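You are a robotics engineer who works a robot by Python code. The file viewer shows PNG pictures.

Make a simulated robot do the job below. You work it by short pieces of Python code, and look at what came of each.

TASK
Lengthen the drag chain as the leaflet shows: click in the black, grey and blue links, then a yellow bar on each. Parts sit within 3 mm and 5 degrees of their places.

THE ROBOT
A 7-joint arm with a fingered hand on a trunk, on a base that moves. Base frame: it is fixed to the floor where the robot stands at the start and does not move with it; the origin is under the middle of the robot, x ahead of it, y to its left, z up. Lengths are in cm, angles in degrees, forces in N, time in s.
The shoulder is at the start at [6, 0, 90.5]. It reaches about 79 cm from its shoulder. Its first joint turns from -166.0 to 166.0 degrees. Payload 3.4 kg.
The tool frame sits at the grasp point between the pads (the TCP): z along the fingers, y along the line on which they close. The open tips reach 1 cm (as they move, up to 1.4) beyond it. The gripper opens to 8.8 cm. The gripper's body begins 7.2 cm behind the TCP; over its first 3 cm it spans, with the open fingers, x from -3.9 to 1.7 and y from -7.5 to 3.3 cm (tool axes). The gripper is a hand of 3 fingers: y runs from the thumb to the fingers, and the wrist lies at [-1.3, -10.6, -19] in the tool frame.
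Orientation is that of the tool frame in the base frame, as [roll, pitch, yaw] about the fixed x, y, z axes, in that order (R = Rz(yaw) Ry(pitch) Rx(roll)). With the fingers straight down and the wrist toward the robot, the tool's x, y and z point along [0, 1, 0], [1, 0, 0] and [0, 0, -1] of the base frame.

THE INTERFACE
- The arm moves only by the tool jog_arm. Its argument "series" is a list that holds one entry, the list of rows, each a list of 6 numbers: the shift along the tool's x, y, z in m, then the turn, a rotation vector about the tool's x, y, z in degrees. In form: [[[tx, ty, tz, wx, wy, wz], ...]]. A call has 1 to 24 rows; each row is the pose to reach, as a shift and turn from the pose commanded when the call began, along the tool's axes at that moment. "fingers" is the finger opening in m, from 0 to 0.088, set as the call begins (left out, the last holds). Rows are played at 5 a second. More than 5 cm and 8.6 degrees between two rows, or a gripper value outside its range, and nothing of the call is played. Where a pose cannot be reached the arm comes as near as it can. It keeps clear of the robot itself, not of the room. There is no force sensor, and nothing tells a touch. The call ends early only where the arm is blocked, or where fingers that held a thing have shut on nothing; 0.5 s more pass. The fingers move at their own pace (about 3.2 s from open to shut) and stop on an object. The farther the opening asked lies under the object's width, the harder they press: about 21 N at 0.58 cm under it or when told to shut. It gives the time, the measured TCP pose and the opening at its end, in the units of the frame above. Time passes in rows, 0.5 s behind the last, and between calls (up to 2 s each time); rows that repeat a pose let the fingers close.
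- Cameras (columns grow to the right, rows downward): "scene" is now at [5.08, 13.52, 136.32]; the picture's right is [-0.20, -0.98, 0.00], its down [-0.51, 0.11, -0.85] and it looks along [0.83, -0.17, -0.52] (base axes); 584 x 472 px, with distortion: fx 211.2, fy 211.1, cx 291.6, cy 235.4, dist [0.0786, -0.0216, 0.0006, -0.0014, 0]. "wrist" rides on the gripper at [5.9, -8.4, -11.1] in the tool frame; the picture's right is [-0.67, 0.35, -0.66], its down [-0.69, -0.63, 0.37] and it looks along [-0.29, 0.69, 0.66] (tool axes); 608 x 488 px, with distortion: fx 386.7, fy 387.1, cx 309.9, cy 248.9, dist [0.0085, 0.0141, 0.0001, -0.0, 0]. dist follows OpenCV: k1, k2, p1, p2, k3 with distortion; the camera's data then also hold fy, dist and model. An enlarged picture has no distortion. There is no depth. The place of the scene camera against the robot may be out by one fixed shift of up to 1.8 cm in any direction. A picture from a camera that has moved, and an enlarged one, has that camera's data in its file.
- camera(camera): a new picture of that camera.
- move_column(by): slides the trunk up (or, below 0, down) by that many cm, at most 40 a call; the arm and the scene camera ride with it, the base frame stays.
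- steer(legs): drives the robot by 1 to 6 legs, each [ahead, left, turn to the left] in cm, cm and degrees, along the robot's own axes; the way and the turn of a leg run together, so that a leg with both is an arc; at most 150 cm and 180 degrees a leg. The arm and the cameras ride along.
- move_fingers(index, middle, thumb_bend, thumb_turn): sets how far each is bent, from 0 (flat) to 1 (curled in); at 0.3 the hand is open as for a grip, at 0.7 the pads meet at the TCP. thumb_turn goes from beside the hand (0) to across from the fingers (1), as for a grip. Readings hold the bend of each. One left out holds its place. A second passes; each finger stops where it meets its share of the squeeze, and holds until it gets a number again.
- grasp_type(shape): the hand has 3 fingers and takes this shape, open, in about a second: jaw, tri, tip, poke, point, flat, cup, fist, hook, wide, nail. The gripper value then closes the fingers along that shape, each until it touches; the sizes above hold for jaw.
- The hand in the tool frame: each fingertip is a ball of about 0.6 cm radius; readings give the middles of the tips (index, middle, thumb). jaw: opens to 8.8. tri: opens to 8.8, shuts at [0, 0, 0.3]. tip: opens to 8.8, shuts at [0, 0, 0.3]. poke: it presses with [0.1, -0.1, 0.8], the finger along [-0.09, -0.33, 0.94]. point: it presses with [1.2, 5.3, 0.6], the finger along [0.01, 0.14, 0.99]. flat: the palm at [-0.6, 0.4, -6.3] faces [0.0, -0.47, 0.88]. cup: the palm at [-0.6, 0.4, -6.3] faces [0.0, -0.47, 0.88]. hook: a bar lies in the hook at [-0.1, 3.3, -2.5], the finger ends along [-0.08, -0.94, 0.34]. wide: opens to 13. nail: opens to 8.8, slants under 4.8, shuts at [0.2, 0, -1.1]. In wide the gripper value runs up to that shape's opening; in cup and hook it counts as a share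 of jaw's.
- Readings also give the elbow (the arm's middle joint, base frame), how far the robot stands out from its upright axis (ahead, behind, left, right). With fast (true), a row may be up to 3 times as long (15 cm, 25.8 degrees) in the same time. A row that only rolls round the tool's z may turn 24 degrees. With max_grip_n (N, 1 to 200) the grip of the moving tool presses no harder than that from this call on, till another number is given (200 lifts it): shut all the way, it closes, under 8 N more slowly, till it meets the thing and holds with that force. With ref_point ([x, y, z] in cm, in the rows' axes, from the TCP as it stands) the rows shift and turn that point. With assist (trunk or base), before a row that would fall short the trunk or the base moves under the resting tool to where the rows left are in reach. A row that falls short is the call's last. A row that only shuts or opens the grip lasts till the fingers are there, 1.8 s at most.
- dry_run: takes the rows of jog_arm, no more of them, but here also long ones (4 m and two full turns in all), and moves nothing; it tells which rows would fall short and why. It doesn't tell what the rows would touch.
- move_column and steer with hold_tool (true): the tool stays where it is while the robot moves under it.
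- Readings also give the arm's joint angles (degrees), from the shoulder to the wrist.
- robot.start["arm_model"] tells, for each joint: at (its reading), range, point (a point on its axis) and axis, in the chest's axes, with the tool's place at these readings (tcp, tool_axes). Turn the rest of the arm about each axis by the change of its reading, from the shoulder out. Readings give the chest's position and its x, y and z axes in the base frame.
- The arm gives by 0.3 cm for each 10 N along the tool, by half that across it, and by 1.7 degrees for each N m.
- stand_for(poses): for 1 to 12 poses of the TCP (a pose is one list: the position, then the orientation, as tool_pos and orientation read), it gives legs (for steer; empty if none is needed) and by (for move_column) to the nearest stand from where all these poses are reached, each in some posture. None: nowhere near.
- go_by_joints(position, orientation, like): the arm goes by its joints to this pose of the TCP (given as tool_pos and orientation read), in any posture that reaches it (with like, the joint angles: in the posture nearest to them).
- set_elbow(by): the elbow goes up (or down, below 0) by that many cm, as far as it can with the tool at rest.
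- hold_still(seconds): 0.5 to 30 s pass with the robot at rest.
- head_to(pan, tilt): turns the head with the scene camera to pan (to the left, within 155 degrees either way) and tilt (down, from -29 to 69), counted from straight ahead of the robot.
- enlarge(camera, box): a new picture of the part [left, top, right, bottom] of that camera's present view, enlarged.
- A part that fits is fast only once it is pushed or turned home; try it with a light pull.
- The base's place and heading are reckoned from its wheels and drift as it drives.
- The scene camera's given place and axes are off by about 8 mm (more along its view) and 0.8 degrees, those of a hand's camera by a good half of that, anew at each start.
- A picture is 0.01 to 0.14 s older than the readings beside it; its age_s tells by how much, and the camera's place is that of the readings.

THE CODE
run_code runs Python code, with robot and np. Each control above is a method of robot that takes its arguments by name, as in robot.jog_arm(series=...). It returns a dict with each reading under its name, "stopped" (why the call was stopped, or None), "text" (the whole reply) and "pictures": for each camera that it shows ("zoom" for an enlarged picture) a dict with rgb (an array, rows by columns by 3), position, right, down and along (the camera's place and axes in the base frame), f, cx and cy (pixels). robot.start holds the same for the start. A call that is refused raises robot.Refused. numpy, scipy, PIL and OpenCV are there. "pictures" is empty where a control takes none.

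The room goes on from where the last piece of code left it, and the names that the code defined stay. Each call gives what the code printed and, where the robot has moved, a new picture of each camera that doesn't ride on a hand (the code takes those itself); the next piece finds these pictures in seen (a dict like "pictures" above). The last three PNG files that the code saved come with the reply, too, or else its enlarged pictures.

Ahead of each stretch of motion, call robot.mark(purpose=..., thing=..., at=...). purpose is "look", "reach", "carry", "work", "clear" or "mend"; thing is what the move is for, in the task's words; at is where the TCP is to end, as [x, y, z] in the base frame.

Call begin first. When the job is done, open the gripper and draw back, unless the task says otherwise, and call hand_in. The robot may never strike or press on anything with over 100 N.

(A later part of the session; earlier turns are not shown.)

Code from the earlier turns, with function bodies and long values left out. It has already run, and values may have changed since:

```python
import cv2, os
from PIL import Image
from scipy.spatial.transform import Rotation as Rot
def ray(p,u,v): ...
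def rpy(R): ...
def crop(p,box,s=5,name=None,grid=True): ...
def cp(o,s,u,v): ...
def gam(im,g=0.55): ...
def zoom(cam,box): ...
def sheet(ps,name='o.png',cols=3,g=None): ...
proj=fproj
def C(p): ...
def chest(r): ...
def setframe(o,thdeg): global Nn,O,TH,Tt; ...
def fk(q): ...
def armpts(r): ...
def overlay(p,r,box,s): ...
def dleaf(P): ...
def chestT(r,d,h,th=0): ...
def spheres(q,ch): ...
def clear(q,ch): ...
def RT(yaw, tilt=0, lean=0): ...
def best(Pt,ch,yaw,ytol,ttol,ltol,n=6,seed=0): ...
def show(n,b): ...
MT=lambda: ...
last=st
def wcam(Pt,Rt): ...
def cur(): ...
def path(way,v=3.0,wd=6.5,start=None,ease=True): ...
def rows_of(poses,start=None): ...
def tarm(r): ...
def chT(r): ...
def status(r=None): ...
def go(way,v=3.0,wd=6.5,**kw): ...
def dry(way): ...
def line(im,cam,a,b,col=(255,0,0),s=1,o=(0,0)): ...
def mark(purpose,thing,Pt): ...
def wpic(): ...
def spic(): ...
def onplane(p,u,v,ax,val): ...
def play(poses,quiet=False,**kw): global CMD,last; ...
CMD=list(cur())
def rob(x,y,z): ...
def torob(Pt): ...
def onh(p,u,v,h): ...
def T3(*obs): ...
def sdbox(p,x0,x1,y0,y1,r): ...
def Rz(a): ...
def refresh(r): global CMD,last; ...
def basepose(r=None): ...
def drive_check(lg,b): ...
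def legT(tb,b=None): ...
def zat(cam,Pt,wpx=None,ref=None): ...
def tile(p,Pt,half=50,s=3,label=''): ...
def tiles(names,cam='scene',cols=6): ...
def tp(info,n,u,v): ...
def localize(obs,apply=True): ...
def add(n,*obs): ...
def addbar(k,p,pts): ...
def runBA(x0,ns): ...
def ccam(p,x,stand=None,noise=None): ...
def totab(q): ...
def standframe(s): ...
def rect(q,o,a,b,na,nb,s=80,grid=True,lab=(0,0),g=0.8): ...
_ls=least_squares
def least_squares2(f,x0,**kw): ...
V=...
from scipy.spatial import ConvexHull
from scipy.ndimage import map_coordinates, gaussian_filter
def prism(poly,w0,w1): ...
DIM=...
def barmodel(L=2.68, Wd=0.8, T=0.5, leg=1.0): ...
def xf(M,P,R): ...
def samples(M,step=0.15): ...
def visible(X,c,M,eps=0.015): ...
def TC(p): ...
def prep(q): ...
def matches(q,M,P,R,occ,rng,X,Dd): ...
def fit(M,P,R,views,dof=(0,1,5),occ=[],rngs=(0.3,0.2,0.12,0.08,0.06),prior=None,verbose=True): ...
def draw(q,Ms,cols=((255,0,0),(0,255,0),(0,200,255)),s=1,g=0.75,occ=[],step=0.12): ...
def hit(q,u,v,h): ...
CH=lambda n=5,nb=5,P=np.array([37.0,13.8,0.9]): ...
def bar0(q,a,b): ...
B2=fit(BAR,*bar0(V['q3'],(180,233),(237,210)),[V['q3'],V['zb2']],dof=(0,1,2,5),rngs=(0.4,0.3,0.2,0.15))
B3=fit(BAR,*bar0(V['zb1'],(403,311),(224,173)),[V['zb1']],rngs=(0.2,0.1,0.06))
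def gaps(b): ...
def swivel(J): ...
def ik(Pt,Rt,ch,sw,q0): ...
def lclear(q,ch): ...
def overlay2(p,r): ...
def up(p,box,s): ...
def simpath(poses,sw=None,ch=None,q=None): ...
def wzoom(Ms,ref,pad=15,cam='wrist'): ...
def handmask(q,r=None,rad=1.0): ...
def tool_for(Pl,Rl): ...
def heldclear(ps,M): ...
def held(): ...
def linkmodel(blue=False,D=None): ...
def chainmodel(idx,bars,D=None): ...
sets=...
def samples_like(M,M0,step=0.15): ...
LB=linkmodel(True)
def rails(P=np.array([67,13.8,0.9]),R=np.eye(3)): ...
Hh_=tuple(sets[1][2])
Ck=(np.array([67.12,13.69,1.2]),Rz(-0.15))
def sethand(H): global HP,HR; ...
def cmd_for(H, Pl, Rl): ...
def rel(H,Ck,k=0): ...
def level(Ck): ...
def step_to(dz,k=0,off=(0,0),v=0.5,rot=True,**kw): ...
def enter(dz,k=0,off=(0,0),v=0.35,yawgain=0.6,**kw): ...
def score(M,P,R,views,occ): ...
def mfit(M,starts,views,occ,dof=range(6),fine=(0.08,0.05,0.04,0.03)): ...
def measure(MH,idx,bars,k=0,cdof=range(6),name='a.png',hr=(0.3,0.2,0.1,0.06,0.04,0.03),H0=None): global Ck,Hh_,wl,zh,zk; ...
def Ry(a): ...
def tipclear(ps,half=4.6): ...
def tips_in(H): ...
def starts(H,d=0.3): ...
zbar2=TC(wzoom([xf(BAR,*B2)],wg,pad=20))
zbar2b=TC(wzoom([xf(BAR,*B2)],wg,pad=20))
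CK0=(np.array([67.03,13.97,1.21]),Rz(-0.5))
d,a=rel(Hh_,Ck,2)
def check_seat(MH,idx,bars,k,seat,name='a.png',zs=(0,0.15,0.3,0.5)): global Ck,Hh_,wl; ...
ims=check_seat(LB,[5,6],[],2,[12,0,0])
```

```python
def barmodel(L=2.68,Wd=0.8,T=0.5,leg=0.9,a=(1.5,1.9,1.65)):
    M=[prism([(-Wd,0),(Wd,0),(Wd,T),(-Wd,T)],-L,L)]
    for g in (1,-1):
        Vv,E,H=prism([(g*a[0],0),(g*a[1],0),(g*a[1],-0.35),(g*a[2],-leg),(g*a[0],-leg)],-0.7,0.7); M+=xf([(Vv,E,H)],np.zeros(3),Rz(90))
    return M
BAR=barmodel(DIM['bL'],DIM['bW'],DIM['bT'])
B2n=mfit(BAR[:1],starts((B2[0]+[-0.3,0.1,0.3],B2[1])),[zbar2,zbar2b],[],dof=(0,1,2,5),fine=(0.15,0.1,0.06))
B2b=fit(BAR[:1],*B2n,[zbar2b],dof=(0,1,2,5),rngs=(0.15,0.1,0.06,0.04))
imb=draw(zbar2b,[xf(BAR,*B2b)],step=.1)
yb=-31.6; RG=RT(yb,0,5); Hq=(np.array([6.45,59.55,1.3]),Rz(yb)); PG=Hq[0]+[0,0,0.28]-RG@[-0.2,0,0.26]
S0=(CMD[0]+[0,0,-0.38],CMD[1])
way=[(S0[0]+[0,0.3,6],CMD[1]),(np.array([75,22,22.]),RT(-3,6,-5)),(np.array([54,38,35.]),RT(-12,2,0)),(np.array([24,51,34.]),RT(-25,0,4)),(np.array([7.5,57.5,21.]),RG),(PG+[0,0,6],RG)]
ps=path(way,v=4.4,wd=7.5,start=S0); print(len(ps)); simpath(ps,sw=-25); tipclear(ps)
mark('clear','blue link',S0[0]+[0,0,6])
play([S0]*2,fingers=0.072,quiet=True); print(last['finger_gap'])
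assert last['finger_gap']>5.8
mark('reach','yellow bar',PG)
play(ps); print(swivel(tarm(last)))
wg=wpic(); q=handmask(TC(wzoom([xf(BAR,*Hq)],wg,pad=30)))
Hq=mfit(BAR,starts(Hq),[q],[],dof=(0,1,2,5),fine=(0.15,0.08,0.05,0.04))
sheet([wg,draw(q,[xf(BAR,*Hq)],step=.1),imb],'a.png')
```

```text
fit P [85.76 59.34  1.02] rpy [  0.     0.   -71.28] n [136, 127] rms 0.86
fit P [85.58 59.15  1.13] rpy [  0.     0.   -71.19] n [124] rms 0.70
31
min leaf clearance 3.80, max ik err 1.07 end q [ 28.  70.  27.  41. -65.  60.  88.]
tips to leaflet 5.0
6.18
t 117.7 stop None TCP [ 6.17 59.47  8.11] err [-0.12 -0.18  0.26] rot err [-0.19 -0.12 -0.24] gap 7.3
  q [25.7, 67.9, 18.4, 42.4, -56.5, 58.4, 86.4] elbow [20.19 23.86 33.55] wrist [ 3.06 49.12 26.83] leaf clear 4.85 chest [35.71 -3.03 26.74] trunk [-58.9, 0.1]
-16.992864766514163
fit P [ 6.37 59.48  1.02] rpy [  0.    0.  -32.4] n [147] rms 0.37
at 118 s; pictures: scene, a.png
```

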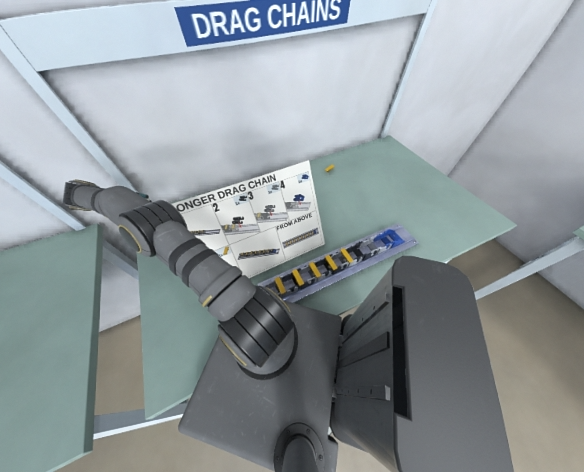

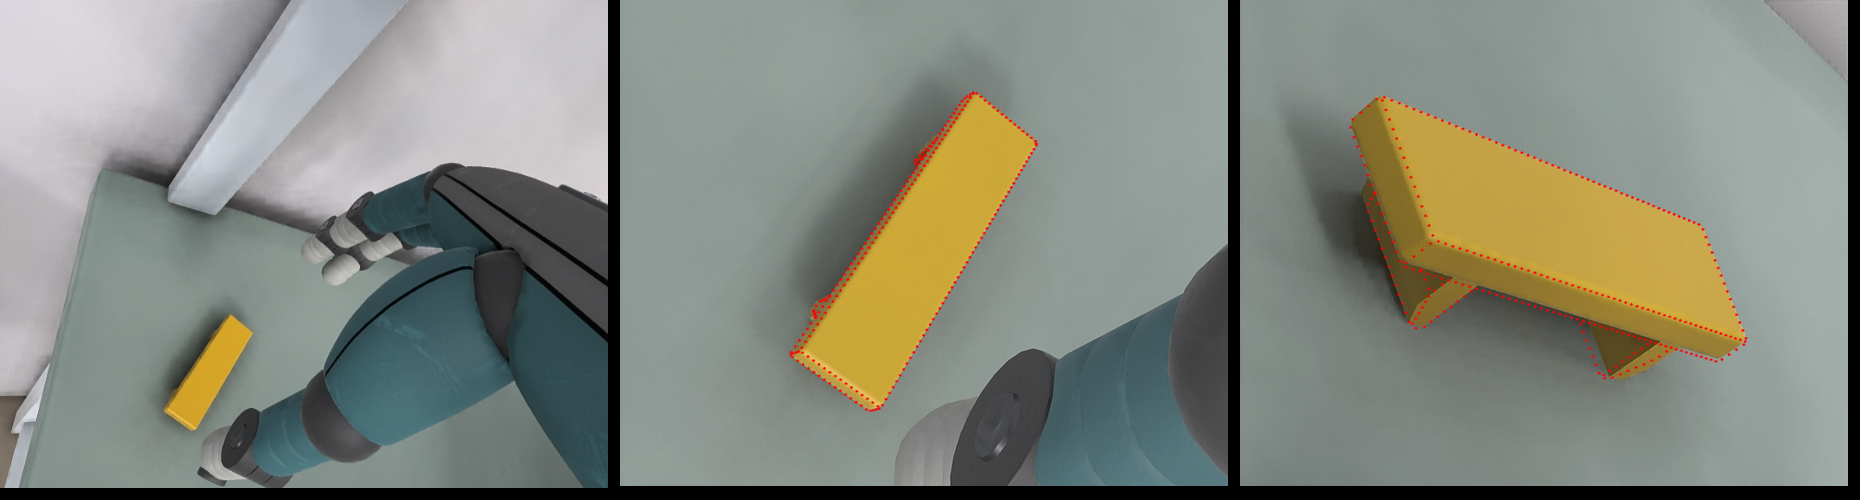

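```python
BD=np.array([0.8,2.69,0.5,0.09])
CORN=np.array([[a,b,c] for a in (-1,1) for b in (-1,1) for c in (-1,1)],float)
def bar_sil(q,P,R,bd,sel=None):
    h=np.array([bd[0],bd[1],bd[2]/2])-bd[3]; Cn=(CORN*h+[0,0,bd[2]/2])@R.T+P
    if sel is None:
        hv=ConvexHull(proj(q,Cn)).vertices; sel=[]
        for i,j in zip(hv,np.roll(hv,-1)):
            k=max(2,int(np.linalg.norm(Cn[i]-Cn[j])/0.07)); k=min(k,35); sel+=[(i,j,(t+.5)/k) for t in range(k)]
        sel=np.array(sel)
    A,B=Cn[sel[:,0].astype(int)],Cn[sel[:,1].astype(int)]; X=A+(B-A)*sel[:,2:]; n=np.cross(B-A,X-q['position']); n/=np.linalg.norm(n,axis=1)[:,None]
    n*=np.sign(((X-Cn.mean(0))*n).sum(1))[:,None]; return X+bd[3]*n,n,sel,B-A
def yellow(q):
    if '_y' not in q:
        f=gaussian_filter(q['rgb'].astype(float),(0.7,0.7,0)); q['_y']=f[...,0]-f[...,2]; q['_s']=q['_y']/(f[...,0]+f[...,2]+10)
    return q['_y'],q['_s']
def bar_match(q,P,R,bd,rg,occ=[]):
    X,n3,sel,D=bar_sil(q,P,R,bd); uv=proj(q,X); t=proj(q,X+0.001*D)-uv; t/=np.linalg.norm(t,axis=1)[:,None]; n=t[:,::-1]*[1,-1]; n*=np.sign(((proj(q,X+0.01*n3)-uv)*n).sum(1))[:,None]
    Y,S=yellow(q); k=max(5,rg*q['f']/((P-q['position'])@q['along'])); s=np.arange(-k,k+.01,0.25); pts=uv[:,None]+s[None,:,None]*n[:,None]; co=[pts[...,1],pts[...,0]]
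    I=map_coordinates(Y,co,order=1,cval=0); Ss=map_coordinates(S,co,order=1,cval=0); g=np.zeros_like(I); g[:,4:-4]=I[:,:-8]-I[:,8:]
    g*=(np.roll(Ss,14,1)>0.3)&(np.roll(Ss,-14,1)<0.2); j=np.argmax(g,1); r=np.arange(len(j)); ok=g[r,j]>10
    Hh,Ww=Y.shape; ok&=(uv[:,0]>6)&(uv[:,0]<Ww-7)&(uv[:,1]>6)&(uv[:,1]<Hh-7)
    legs=xf(BAR[1:],P,R); ok&=visible(X+3*(X-q['position'])/np.linalg.norm(X-q['position'],axis=1)[:,None]+0.05*n3,q['position'],legs,eps=-0.12)
    if occ: ok&=visible(X,q['position'],occ,eps=0.0)
    if q.get('mask') is not None: ok[ok]&=~q['mask'][uv[ok,1].astype(int),uv[ok,0].astype(int)]
    return sel[ok],(uv+s[j][:,None]*n)[ok],n[ok]
def bar_fit(P,R,views,dof=(0,1,2,5),rngs=(0.3,0.15,0.06),occ=[],prior=0.3):
    dof=list(dof); P=np.array(P,float); P00,R00=P.copy(),R.copy()
    for rg in rngs:
        ms=[bar_match(q,P,R,BD,rg,occ) for q in views]
        def app(x): z=np.zeros(6); z[dof]=x; return P+z[:3],Rot.from_rotvec(np.radians(z[3:])).as_matrix()@R
        def res(x): return np.concatenate([((proj(q,bar_sil(q,*app(x),BD,sel)[0])-uv)*n).sum(1) for q,(sel,uv,n) in zip(views,ms) if len(sel)]+[x*prior])
        s=_ls(res,np.zeros(len(dof)),loss='cauchy',f_scale=max(0.6,rg*12)); P,R=app(s.x)
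    sd=np.sqrt(np.diag(np.linalg.inv(s.jac.T@s.jac+1e-9*np.eye(len(dof)))))
    print('bar P',P,'rpy',rpy(R),'n',[len(m[0]) for m in ms],'med %.2f'%np.median(abs(s.fun)),'sd',sd); return P,R
def bar_draw(q,P,R,im=None):
    im=gam(q['rgb'],0.8).copy() if im is None else im
    for u in proj(q,bar_sil(q,P,R,BD)[0]): cv2.circle(im,tuple((u*16).astype(int)),12,(255,0,0),-1,cv2.LINE_AA,4)
    return im
dat=[]
for (mk,q_,po,occ),idx,bars in zip(sets[2:],([3,4],[3,4],[0,1,2],[0,1]),([3,4],[3,4],[1,2],[0])):
    Mb=chainmodel([],bars); po=fit(chainmodel(idx,[]),*po,[q_],dof=range(6),occ=occ+xf(Mb,*po),rngs=(0.06,0.04),verbose=False)
    for b in bars:
        P_=po[0]+po[1]@[6*(b-5)+3,0,DIM['H']+0.03]; dat.append((q_,P_,po[1],bar_match(q_,P_,po[1],BD,0.1,occ+xf(chainmodel(idx,[]),*po))))
        bar_fit(P_,po[1],[q_],occ=occ+xf(chainmodel(idx,[]),*po),rngs=(0.1,0.06)); print('   expected',P_)
free=[(q,Hq),(zbar2b,B2b),(zbar2,B2b),(V['zb1'],B3)]; free=[(q_,bar_fit(*h,[q_])) for q_,h in free]; fm=[bar_match(q_,*h,BD,0.06) for q_,h in free]
def res(x):
    out=[((proj(q_,bar_sil(q_,P_+[0,0,x[4]],R_,x[:4],m[0])[0])-m[1])*m[2]).sum(1) for q_,P_,R_,m in dat]
    for k,((q_,h),m) in enumerate(zip(free,fm)): z=x[5+4*k:9+4*k]; out.append(((proj(q_,bar_sil(q_,h[0]+z[:3],Rz(z[3])@h[1],x[:4],m[0])[0])-m[1])*m[2]).sum(1))
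    return np.concatenate(out)
s=_ls(res,np.r_[BD,np.zeros(17)],loss='cauchy',f_scale=0.7); print(s.x.round(3).tolist())
```

```text
bar P [58.14 13.64  4.74] rpy [ 0.95 -0.38 -0.85] n [33] med 0.06 sd [0.08 3.33 0.17 0.33]
   expected [58.1  13.65  4.7 ]
bar P [63.99 13.62  4.1 ] rpy [ 0.95 -0.38 -0.65] n [33] med 0.12 sd [0.05 3.33 0.17 0.37]
   expected [64.1  13.63  4.74]
bar P [57.92 13.7   4.87] rpy [ 0.16  0.27 -0.2 ] n [86] med 0.21 sd [0.03 0.03 0.1  0.17]
   expected [57.89 13.67  4.99]
bar P [63.95 13.71  4.79] rpy [ 0.16  0.27 -0.15] n [88] med 0.16 sd [0.04 0.03 0.1  0.16]
   expected [63.89 13.66  4.96]
bar P [45.95 13.74  4.63] rpy [-0.11 -0.1  -0.03] n [80] med 0.23 sd [0.03 0.09 0.07 0.13]
   expected [45.93 13.78  4.58]
bar P [51.87 14.13  4.34] rpy [-0.11 -0.1  -0.05] n [72] med 0.16 sd [0.03 0.2  0.15 0.13]
   expected [51.93 13.77  4.59]
bar P [39.88 13.88  4.51] rpy [ 0.03 -0.1  -0.21] n [66] med 0.04 sd [0.04 0.07 0.06 0.12]
   expected [39.92 13.79  4.58]
bar P [ 6.33 59.47  1.09] rpy [  0.    0.  -32.4] n [105] med 0.03 sd [0.01 0.   0.02 0.09]
bar P [85.53 59.1   1.16] rpy [  0.     0.   -71.33] n [81] med 0.35 sd [0.02 0.02 0.02 0.11]
bar P [85.63 59.17  1.19] rpy [  0.    0.  -71.2] n [98] med 0.28 sd [0.01 0.02 0.02 0.12]
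bar P [56.81 50.21  1.16] rpy [ 0.    0.   36.41] n [106] med 0.23 sd [0.04 0.01 0.06 0.15]
[0.794, 2.689, 0.5, 0.096, 0.004, -0.015, -0.008, 0.037, 0.016, -0.036, -0.038, 0.028, -0.057, -0.034, -0.04, 0.045, -0.021, -0.059, -0.009, 0.091, -0.006]
at 118 s; pictures: none, as the robot has not moved
```

```python
BD=np.array([0.795,2.692,0.5,0.1]); BAR=barmodel(2.69,0.8,0.5,leg=0.8,a=(1.6,1.92,1.72))
Hq=bar_fit(*Hq,[q]); yb=rpy(Hq[1])[2]
RG=RT(yb,0,5); PG=Hq[0]+[0,0,0.3]-RG@[-0.2,0,0.27]
err=cur()[0]-CMD[0]; err[2]=0.15
way=[(PG-err,RG)]; dry(way); qq=simpath([(PG,RG)]); assert lclear(qq,chT(last))>1.2
play(path(way,v=1.2))
wg=wpic(); q=handmask(TC(wzoom([xf(BAR,*Hq)],wg,pad=25)),rad=0.8)
Hq=bar_fit(*Hq,[q],rngs=(0.5,0.3,0.15,0.06)); print(tips_in(Hq),last['fingertips'])
def draw_tips(q,im):
    P_,R_=cur()
    for t in last['fingertips']:
        X=P_+R_@np.array(t); d=X-q['position']; d/=np.linalg.norm(d); a=np.cross(d,[0,0,1.]); a/=np.linalg.norm(a); b=np.cross(d,a)
        for u in proj(q,np.array([X+0.6*(a*np.cos(s)+b*np.sin(s)) for s in np.linspace(0,6.28,30)])): cv2.circle(im,tuple((u*16).astype(int)),12,(0,0,255),-1,cv2.LINE_AA,4)
    return im
sheet([draw_tips(TC(wg),wg['rgb'].copy()),draw_tips(q,bar_draw(q,*Hq))],'a.png')
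```

```text
bar P [ 6.32 59.47  1.12] rpy [  0.     0.   -32.36] n [105] med 0.21 sd [0.01 0.   0.02 0.09]
every row is in reach
fingertips at the last pose, as now bent (base frame): [[111.0, 24.9, 86.0], [110.8, 23.5, 85.8], [102.5, 25.5, 86.0]]
min leaf clearance 2.67, max ik err 0.00 end q [ 25.  76.  17.  39. -59.  55.  91.]
t 119.6 stop None TCP [ 6.36 59.6   1.52] err [ 0.06 -0.13 -0.03] rot err [-0.06  0.28  0.13] gap 7.3
  q [24.4, 76.0, 15.6, 39.1, -57.1, 53.7, 90.1] elbow [19.53 24.32 29.86] wrist [ 3.19 49.21 20.37] leaf clear 2.66 chest [35.71 -3.03 26.74] trunk [-58.9, 0.1]
bar P [ 6.34 59.57  1.15] rpy [  0.     0.   -32.38] n [95] med 0.23 sd [0.01 0.   0.01 0.1 ]
[[-0.56  4.19  0.12]
 [ 0.81  4.22 -0.09]
 [-0.06 -4.29  0.04]] [[0.52, 4.15, 0.29], [-0.86, 4.18, 0.37], [0.04, -4.33, 0.36]]
at 120 s; pictures: scene, a.png
```

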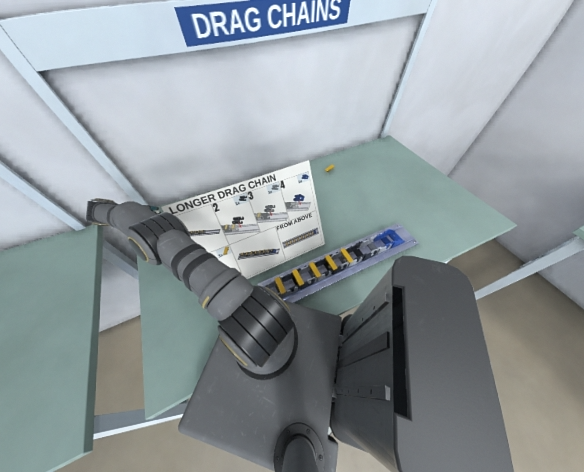

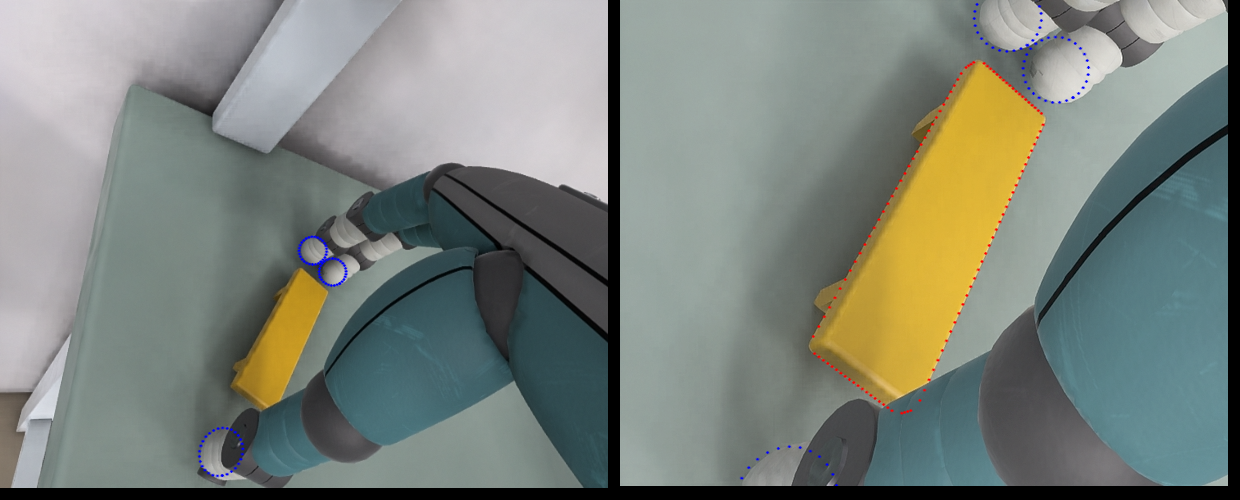

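```python
NT=np.array([[0.47,3.2,0.28],[-0.95,3.2,0.29],[-0.03,-3.2,0.25]])
def nom_in(H,NT_=None): P_,R_=cur(); return np.array([H[1].T@(P_+R_@t-H[0]) for t in (NT if NT_ is None else NT_)])
play([(CMD[0]+Hq[1]@[-0.15,0,0.22],RG)]*2)
wg=wpic(); q=handmask(TC(wzoom([xf(BAR,*Hq)],wg,pad=25)),rad=0.8)
Hq=bar_fit(*Hq,[q],rngs=(0.5,0.3,0.15,0.06)); n_=nom_in(Hq); print(n_)
assert abs(n_[:2,0].mean())<0.1 and 0.2<n_[:,2].mean()<0.38
r=play([tuple(CMD)]*8,fingers=0.0,max_grip_n=9); print(last['fingertips'])
wg=wpic(); q=handmask(TC(wzoom([xf(BAR,*Hq)],wg,pad=25)),rad=0.8)
Hq=bar_fit(*Hq,[q],rngs=(0.5,0.3,0.15,0.06)); print(tips_in(Hq))
sheet([wg,draw_tips(q,bar_draw(q,*Hq))],'a.png')
```

```text
t 120.2 stop None TCP [ 6.17 59.5   1.79] err [-0.   -0.31  0.02] rot err [-0.06  0.28  0.13] gap 7.3
  q [24.3, 76.0, 15.6, 38.8, -57.0, 54.0, 90.0] elbow [19.49 24.3  29.86] wrist [ 3.12 49.23 20.51] leaf clear 2.72 chest [35.71 -3.03 26.74] trunk [-58.9, 0.1]
bar P [ 6.34 59.62  1.14] rpy [  0.     0.   -32.25] n [95] med 0.21 sd [0.01 0.   0.01 0.1 ]
[[-0.57  3.01  0.41]
 [ 0.84  3.01  0.27]
 [-0.07 -3.39  0.42]]
Traceback (most recent call last):
  File "code94", line 7, in <module>
    assert abs(n_[:2,0].mean())<0.1 and 0.2<n_[:,2].mean()<0.38
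           ^^^^^^^^^^^^^^^^^^^^^^^^^^^^^^^^^^^^^^^^^^^^^^^^^^^^
AssertionError
at 120 s; pictures: scene, 297_zoom.png
```

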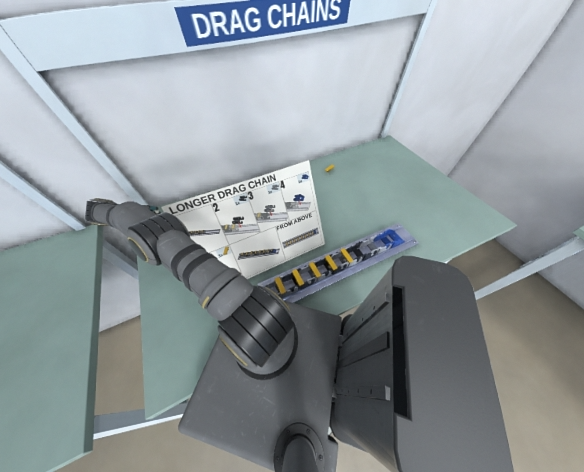

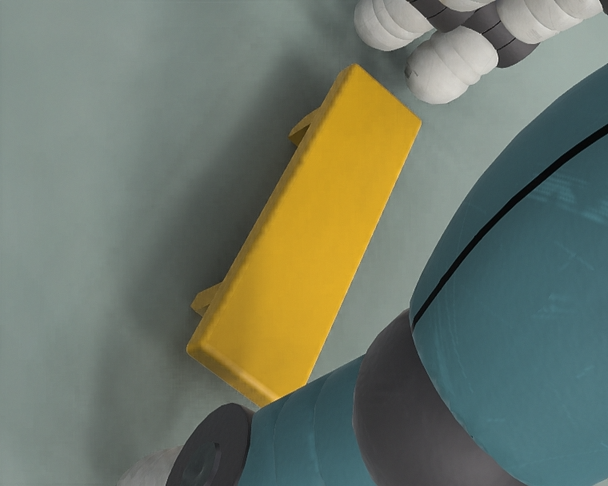

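```python
def barlook(name='a.png',dof=(0,1,2,5),rngs=(0.5,0.3,0.15,0.06)):
    global Hq,wg,q
    wg=wpic(); q=handmask(TC(wzoom([xf(BAR,*Hq)],wg,pad=25)),rad=0.8)
    Hq=bar_fit(*Hq,[q],rngs=rngs,dof=dof); sheet([wg,draw_tips(q,bar_draw(q,*Hq))],name)
play([(CMD[0]+Hq[1]@[-0.14,0.1,-0.09],RG)]*2)
barlook(); n_=nom_in(Hq); print(n_)
assert abs(n_[:2,0].mean())<0.11 and 0.17<n_[:,2].mean()<0.38
r=play([tuple(CMD)]*8,fingers=0.0,max_grip_n=9); print(last['fingertips'])
barlook(); print(tips_in(Hq))
```

```text
t 120.7 stop None TCP [ 6.16 59.82  1.6 ] err [ 0.05 -0.16 -0.08] rot err [-0.2   0.24  0.14] gap 7.3
  q [24.0, 77.6, 16.0, 35.8, -56.6, 54.8, 88.7] elbow [19.31 24.31 29.13] wrist [ 2.95 49.5  20.49] leaf clear 2.69 chest [35.71 -3.02 26.74] trunk [-58.9, 0.1]
bar P [ 6.27 59.63  1.09] rpy [  0.     0.   -32.39] n [87] med 0.21 sd [0.01 0.01 0.01 0.11]
[[-0.69  3.29  0.26]
 [ 0.72  3.3   0.12]
 [-0.17 -3.11  0.28]]
t 123.6 stop None TCP [ 6.15 59.82  1.64] err [ 0.05 -0.16 -0.04] rot err [-0.11  0.19  0.13] gap 4.39
  q [24.0, 77.5, 15.9, 35.9, -56.7, 54.8, 88.7] elbow [19.33 24.29 29.18] wrist [ 2.98 49.49 20.54] leaf clear 2.69 chest [35.72 -3.04 26.74] trunk [-58.9, 0.1]
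[[0.51, 2.28, 0.19], [-0.93, 3.22, 0.41], [-0.04, -2.8, 0.22]]
bar P [ 5.46 58.24  1.1 ] rpy [  0.     0.   -36.52] n [22] med 0.03 sd [0.05 0.05 0.05 0.23]
[[-1.08  3.91  0.39]
 [ 0.26  4.95  0.04]
 [-0.16 -1.12  0.33]]
at 124 s; pictures: scene, a.png
```

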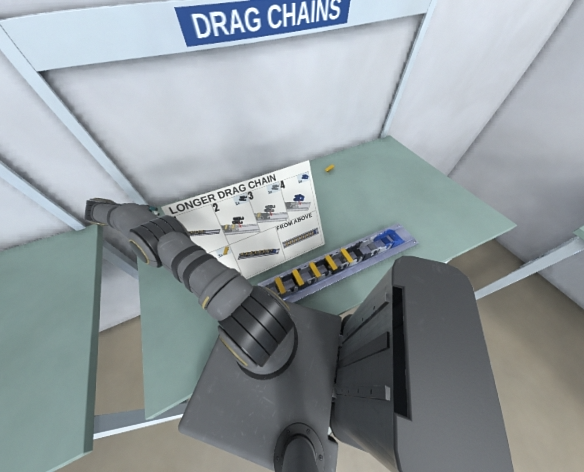

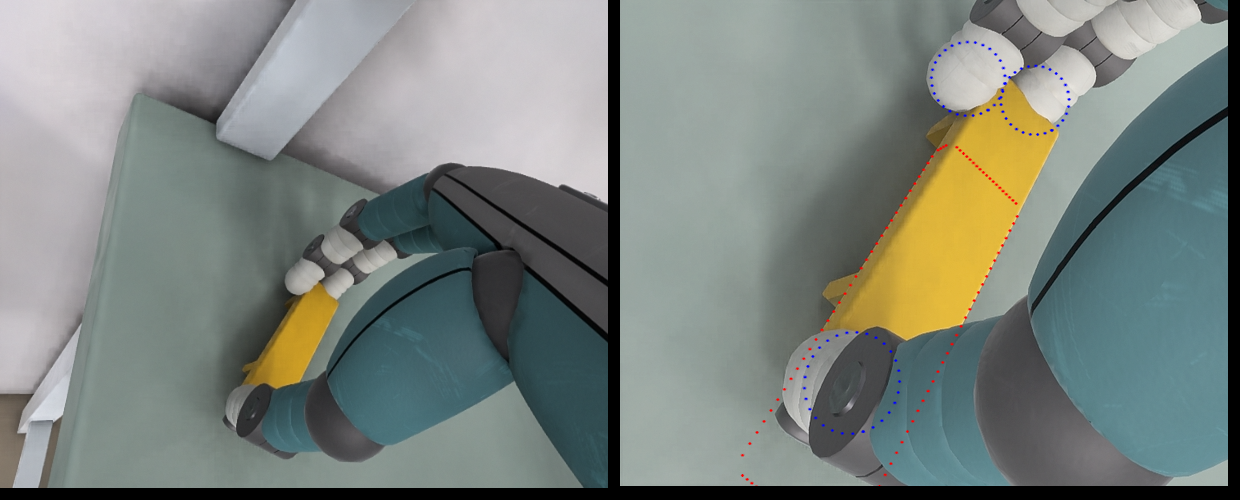

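```python
def greymask(q):
    f=gaussian_filter(q['rgb'].astype(float),(1,1,0)); g=(f[...,1]-f[...,0])/(f[...,1]+f[...,0]+5); Y,S=yellow(q)
    hand=(S<0.1)&((g<0.008)|(g>0.15)); hand=cv2.morphologyEx(hand.astype(np.uint8),cv2.MORPH_OPEN,np.ones((5,5),np.uint8))
    q['mask']=(cv2.dilate(hand,np.ones((11,11),np.uint8))>0)&handmask(dict(q),rad=1.25)['mask']; return q
wg=wpic(); q=greymask(TC(zoom('wrist',[190,255,380,408])))
c=[]
for dy in (0,0.15,0.3):
  for dx in (0.15,0.3):
    h=fit(BAR,np.array([6.27,59.63,1.09])+Rz(-32.4)@[dx,dy,0],Rz(-36.5),[q],dof=(0,1,5),rngs=(0.2,0.1,0.06),verbose=False); c.append((score(BAR,*h,[q],[]),h))
h=max(c,key=lambda a:a[0])[1]; print(h[0],rpy(h[1])); Hq=fit(BAR,*h,[q],dof=range(6),rngs=(0.08,0.05,0.04)); print(tips_in(h),tips_in(Hq))
sheet([draw(q,[xf(BAR,*h)],step=.1),draw(q,[xf(BAR,*Hq)],step=.1),q['rgb']*(~q['mask'])[...,None].astype(np.uint8)],'a.png')
```

```text
[ 6.55 59.64  1.09] [  0.     0.   -36.46]
fit P [ 6.74 59.74  0.72] rpy [  2.34   3.2  -35.53] n [80] rms 0.21
[[-1.12  2.15  0.4 ]
 [ 0.22  3.19  0.05]
 [-0.2  -2.88  0.34]] [[-1.22  2.    0.63]
 [ 0.15  3.    0.31]
 [-0.39 -3.04  0.82]]
at 124 s; pictures: a.png
```

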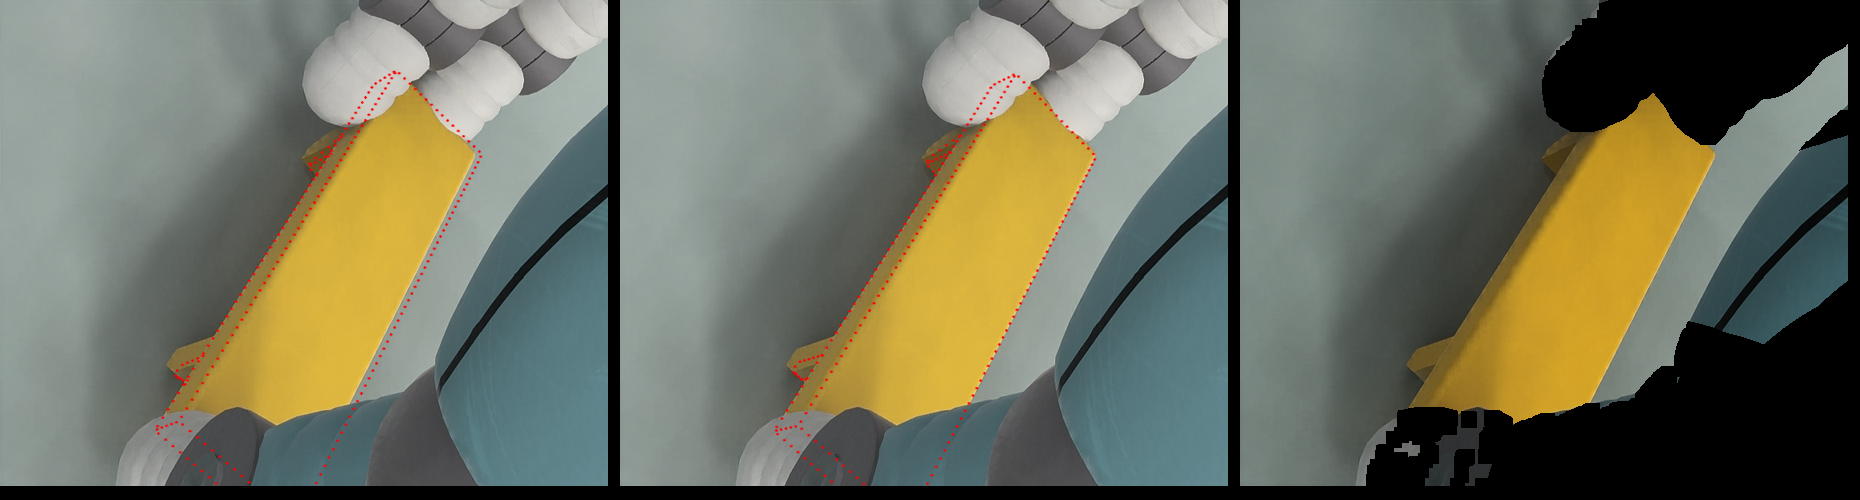

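```python
h2=bar_fit(*free[1][1],[zbar2b]); h1=bar_fit(*free[0][1],[free[0][0]])
def loc(q,h,u,v,ax,val):
    o,d=ray(q,u,v); o=h[1].T@(o-h[0]); d=h[1].T@d; return o+d*(val-o[ax])/d[ax]
for z in (-0.8,-0.9,-1.0): print(z,[loc(zbar2b,h2,*uv,2,z) for uv in [(171,322),(181,324),(122,193),(371,377),(384,377)]])
a=gam(crop(zbar2b,(100,160,470,400),3),0.6); b=gam(crop(free[0][0],(150,110,370,350),3),0.6)
Image.fromarray(np.hstack([a,b])).save('a.png'); Image.fromarray(gam(crop(q,(100,40,520,460),3),0.7)).save('b.png')
```

```text
bar P [85.49 59.06  1.19] rpy [  0.     0.   -71.37] n [80] med 0.16 sd [0.02 0.02 0.01 0.08]
bar P [ 6.32 59.47  1.12] rpy [  0.     0.   -32.36] n [105] med 0.22 sd [0.01 0.   0.02 0.09]
-0.8 [array([ 0.74, -1.71, -0.8 ]), array([ 0.73, -1.56, -0.8 ]), array([-0.75, -1.74, -0.8 ]), array([ 0.74,  1.58, -0.8 ]), array([ 0.69,  1.86, -0.8 ])]
-0.9 [array([ 0.65, -1.58, -0.9 ]), array([ 0.64, -1.43, -0.9 ]), array([-0.85, -1.6 , -0.9 ]), array([ 0.66,  1.75, -0.9 ]), array([ 0.6 ,  2.03, -0.9 ])]
-1.0 [array([ 0.56, -1.44, -1.  ]), array([ 0.55, -1.29, -1.  ]), array([-0.96, -1.47, -1.  ]), array([ 0.57,  1.92, -1.  ]), array([ 0.51,  2.2 , -1.  ])]
at 124 s; pictures: a.png, b.png
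```

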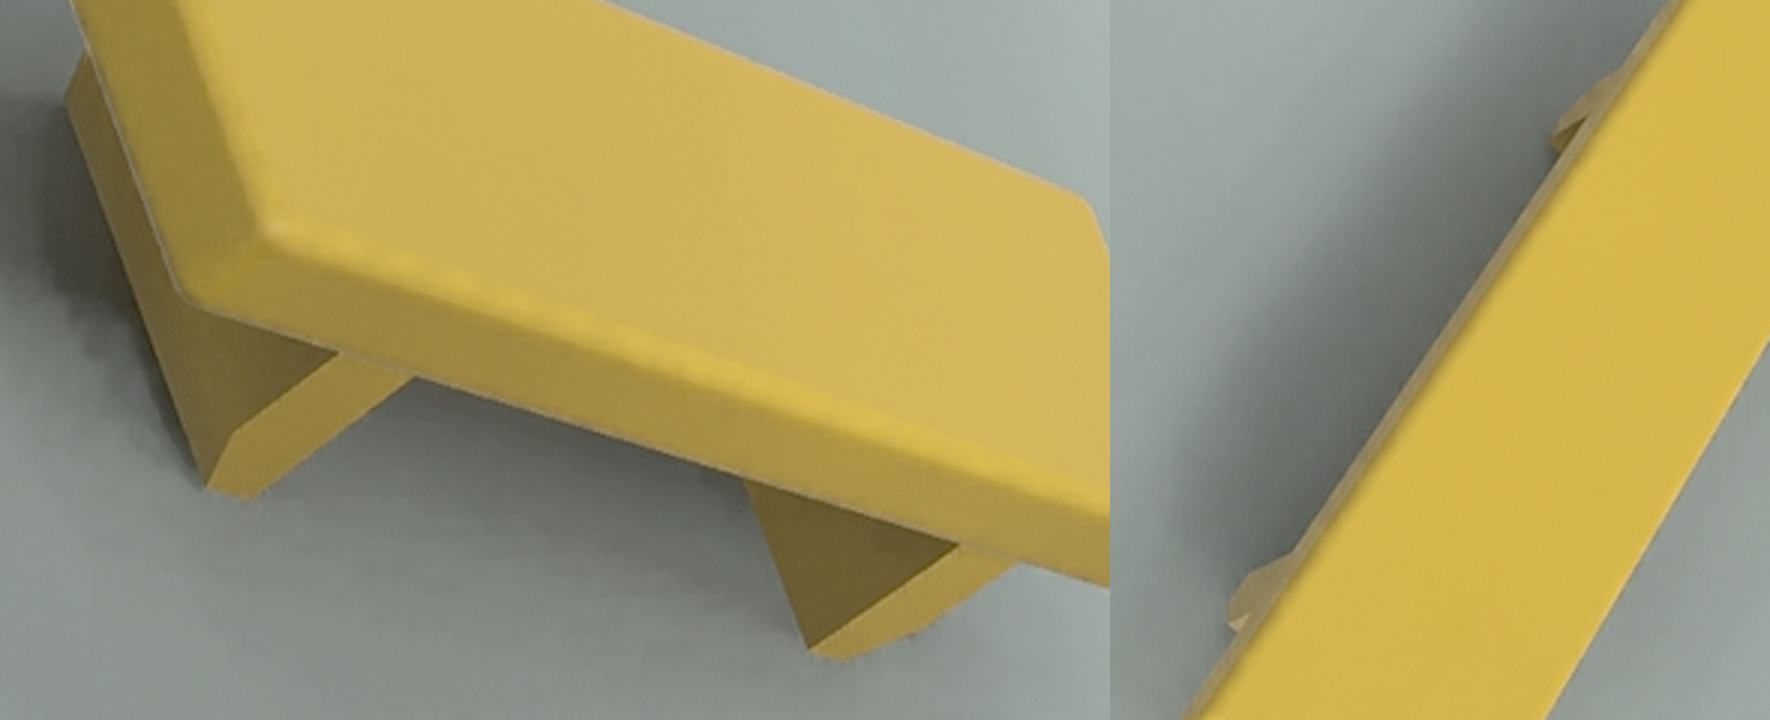

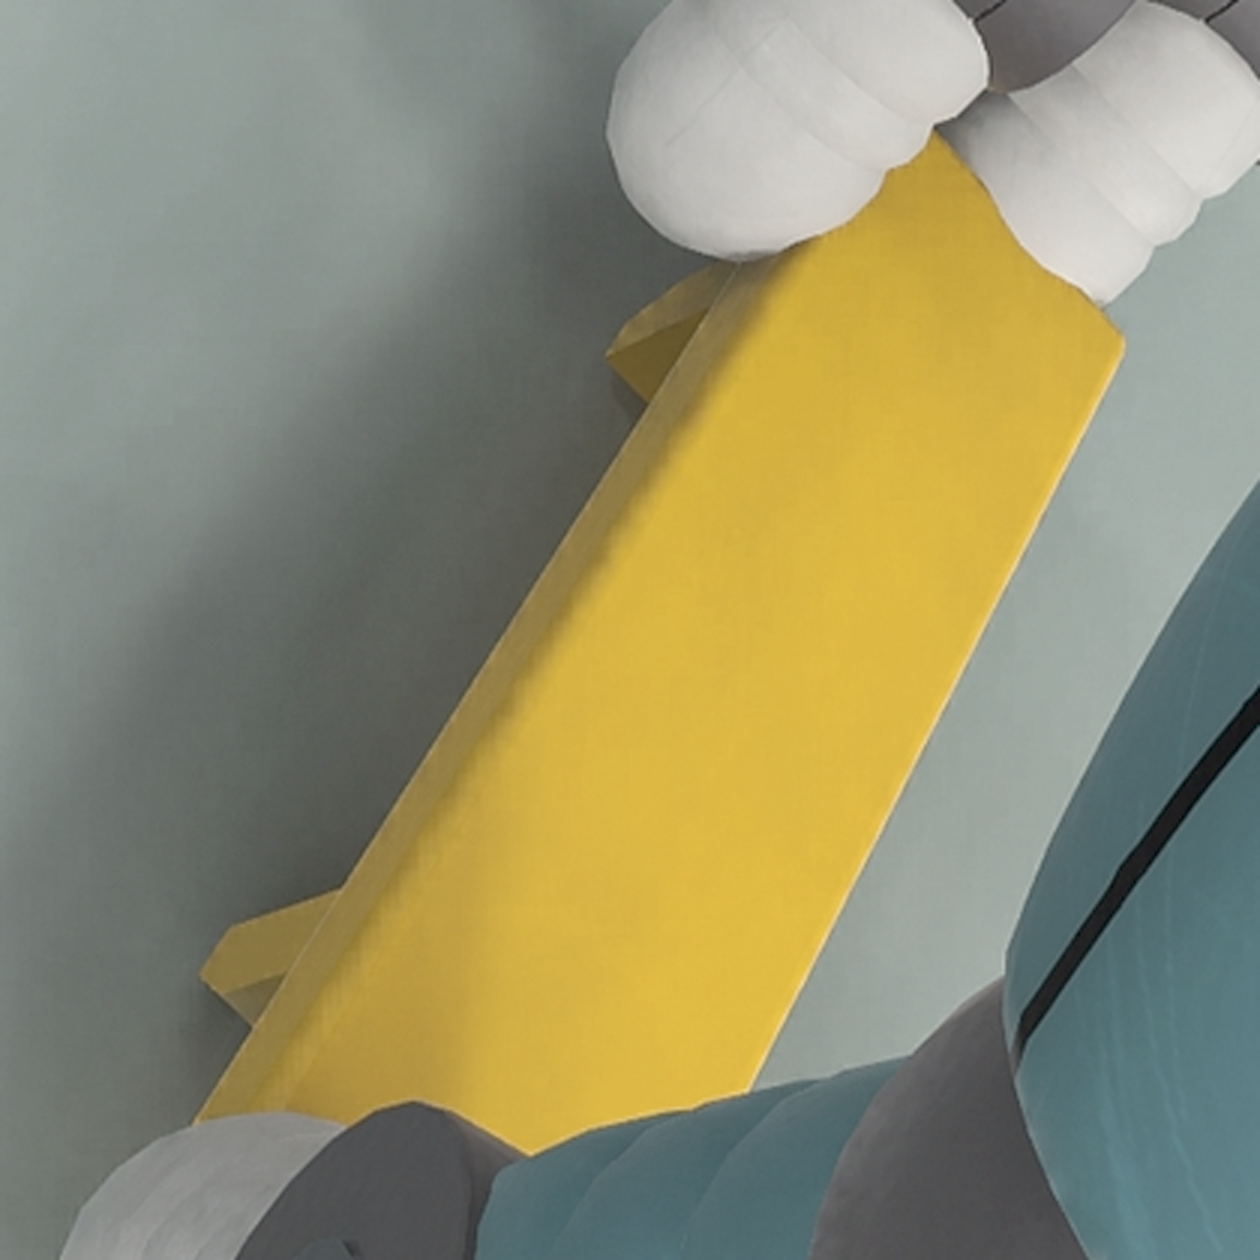

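```python
LEGS=sum([xf([prism([(g*1.57,0),(g*1.92,0),(g*1.92,-0.55),(g*1.73,-0.8),(g*1.57,-0.8)],-0.75,0.75)],np.zeros(3),Rz(90)) for g in (1,-1)],[])
BAR=[prism([(-0.8,0),(0.8,0),(0.8,0.5),(-0.8,0.5)],-2.69,2.69)]+LEGS
LX,LD=samples(LEGS,0.05)
def bar_fit2(P,R,q,dof=range(6),rngs=(0.2,0.12,0.06,0.04),occ=[],pts=[],verbose=True):
    dof=list(dof); P=np.array(P,float)
    for rg in rngs:
        sel,uv,n=bar_match(q,P,R,BD,rg,occ); i,uv2,n2,w2=matches(q,LEGS,P,R,occ+xf(BAR[:1],P,R),rg,LX,LD)
        def app(x): z=np.zeros(6); z[dof]=x; return P+z[:3],Rot.from_rotvec(np.radians(z[3:])).as_matrix()@R
        def res(x):
            P2,R2=app(x); o=[x*0.3]
            if len(sel): o.append(((proj(q,bar_sil(q,P2,R2,BD,sel)[0])-uv)*n).sum(1))
            if len(i): o.append(((proj(q,LX[i]@R2.T+P2)-uv2)*n2).sum(1)*w2)
            for X,u in pts: o+=[proj(q,P2+R2@np.array(X))[0]-u]*4
            return np.concatenate(o)
        s=_ls(res,np.zeros(len(dof)),loss='cauchy',f_scale=max(0.7,rg*20)); P,R=app(s.x)
    sc=np.exp(-0.5*(s.fun[len(dof):]/0.8)**2)[:len(sel)+len(i)]@np.r_[np.ones(len(sel)),w2]
    if verbose: print('bar P',P,'rpy',rpy(R),'n',len(sel),int(w2.sum()),'score %.0f'%sc,'sd',np.sqrt(np.diag(np.linalg.inv(s.jac.T@s.jac+1e-9*np.eye(len(dof))))))
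    return (P,R) if verbose else (P,R,sc)
pts=[(X,np.array(cp((100,40),3,*u))) for X,u in [((-.75,1.57,-.8),(605,355)),((-.75,1.73,-.8),(620,328)),((-.75,-1.57,-.8),(230,926)),((-.75,-1.73,-.8),(199,975))]]
Hq=bar_fit2(*h,q,pts=pts); print(tips_in(Hq))
def bdraw(q,H,others=[]): return draw_tips(q,bar_draw(q,*H,im=draw(q,[xf(LEGS,*H)]+others,occ=xf(BAR[:1],*H),step=.12)))
Image.fromarray(bdraw(q,Hq)).save('a.png')
```

```text
bar P [ 6.45 59.66  1.21] rpy [ -1.64   4.06 -37.29] n 42 66 score 89 sd [0.01 0.01 0.02 0.28 0.3  0.09]
[[-1.08  2.16  0.27]
 [ 0.27  3.23  0.04]
 [-0.08 -2.85  0.13]]
at 124 s; pictures: a.png
```

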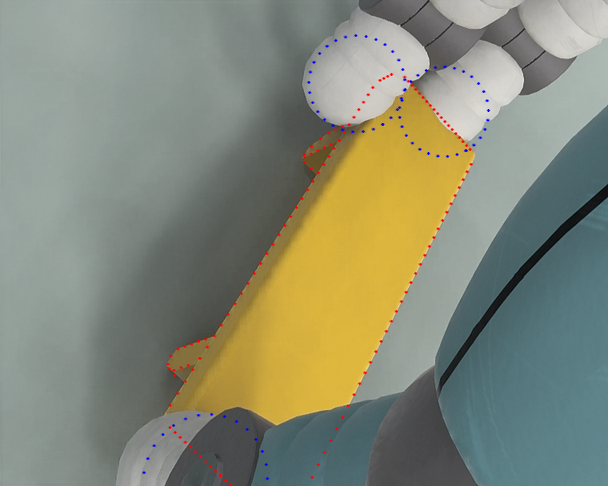

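```python
mark('mend','yellow bar',CMD[0])
print(last['bend'])
r=robot.move_fingers(index=0.3); last=r; status(); print(r['bend'],r['fingertips'])
def barlook2(H,name='a.png',occ=[],others=[],st=None,pad=22):
    global Hq,wg,q
    wg=wpic(); q=greymask(TC(wzoom([xf(BAR,*H)],wg,pad=pad)))
    st=st or [(a,b,c) for a in (0,-.2,.2) for b in (0,-.2,.2) for c in (0,3,-3)]
    c=[bar_fit2(H[0]+H[1]@[a,b,0],Rz(c)@H[1],q,dof=(0,1,5),rngs=(0.25,0.12),occ=occ,verbose=False) for a,b,c in st]
    c=sorted(c,key=lambda r:-r[2])[:5]+[H+(0,)]; c=[bar_fit2(P,R,q,occ=occ,rngs=(0.15,0.1,0.06,0.04),verbose=False) for P,R,_ in c]
    b=max(c,key=lambda r:r[2]); Hq=bar_fit2(b[0],b[1],q,occ=occ,rngs=(0.04,)); print('tips',tips_in(Hq).ravel())
    sheet([wg,bdraw(q,Hq,others)],name); return Hq
barlook2(Hq)
```

```text
[0.55, 0.46, 0.51, 1.0]
t 125.0 stop None TCP [ 6.15 59.82  1.61] err [ 0.05 -0.16 -0.07] rot err [-0.11  0.19  0.13] gap 5.12
  q [24.0, 77.6, 15.9, 35.9, -56.7, 54.8, 88.7] elbow [19.32 24.3  29.14] wrist [ 2.98 49.48 20.44] leaf clear 2.68 chest [35.71 -3.03 26.74] trunk [-58.9, 0.1]
[0.41, 0.46, 0.5, 1.0] [[0.41, 3.75, 0.39], [-0.93, 3.22, 0.41], [-0.04, -2.8, 0.22]]
bar P [ 6.42 59.74  1.21] rpy [ -2.28   0.72 -35.79] n 52 71 score 109 sd [0.02 0.01 0.03 0.32 0.34 0.1 ]
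tips [-0.94  3.61  0.17  0.42  3.17  0.04 -0.08 -2.9   0.08]
at 125 s; pictures: scene, a.png
```

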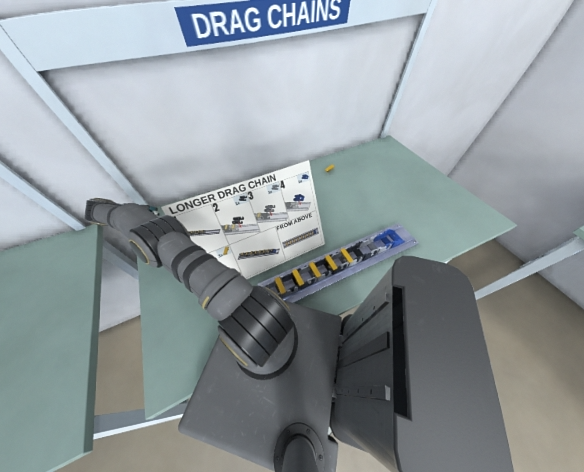

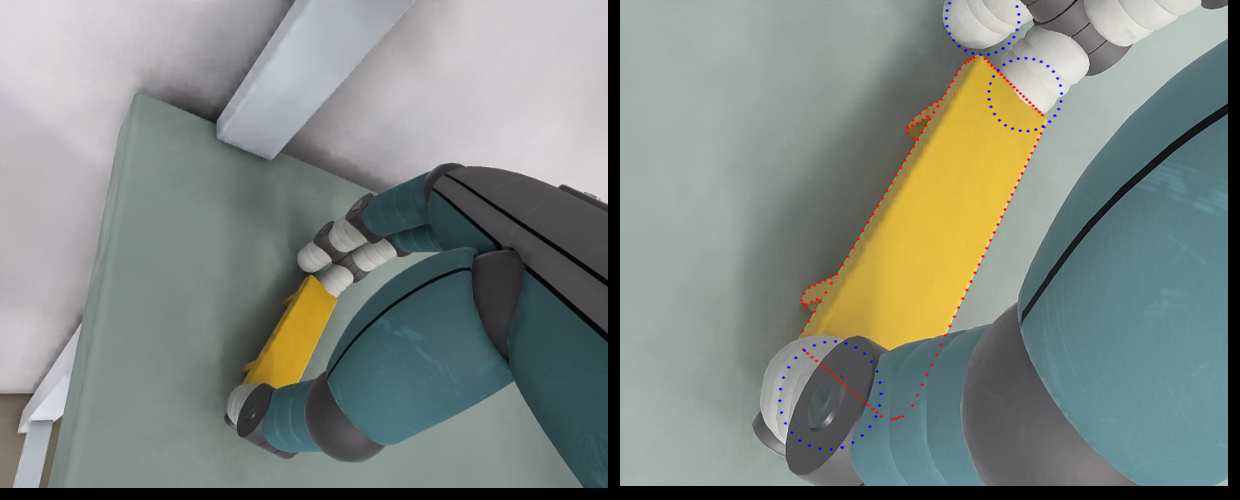

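```python
sethand(Hq)
mark('carry','yellow bar',[70,13.9,5.2])
go([(CMD[0]+[0,-0.3,4.5],RG)],v=1.2); print(last['fingertips'],last['bend'])
H0=held(); barlook2(H0); print('slip',Hq[0]-H0[0]); sethand(Hq)
```

```text
t 126.6 stop None TCP [ 6.04 59.68  6.26] err [-0.06  0.01  0.08] rot err [-0.06  0.28  0.03] gap 5.43
  q [24.5, 70.9, 16.3, 39.9, -55.0, 57.2, 87.0] elbow [19.69 23.97 32.18] wrist [ 2.88 49.32 24.98] leaf clear 4.13 chest [35.71 -3.03 26.74] trunk [-58.9, 0.1]
[[0.31, 3.98, 0.41], [-0.93, 3.22, 0.41], [-0.04, -2.8, 0.22]] [0.38, 0.46, 0.5, 1.0]
bar P [ 6.3  59.56  5.82] rpy [ -2.09   2.83 -35.74] n 52 73 score 110 sd [0.02 0.01 0.03 0.3  0.34 0.09]
tips [-0.86  3.89  0.15  0.42  3.21  0.08 -0.11 -2.86  0.12]
slip [-0.01 -0.04 -0.04]
at 127 s; pictures: scene, a.png
```

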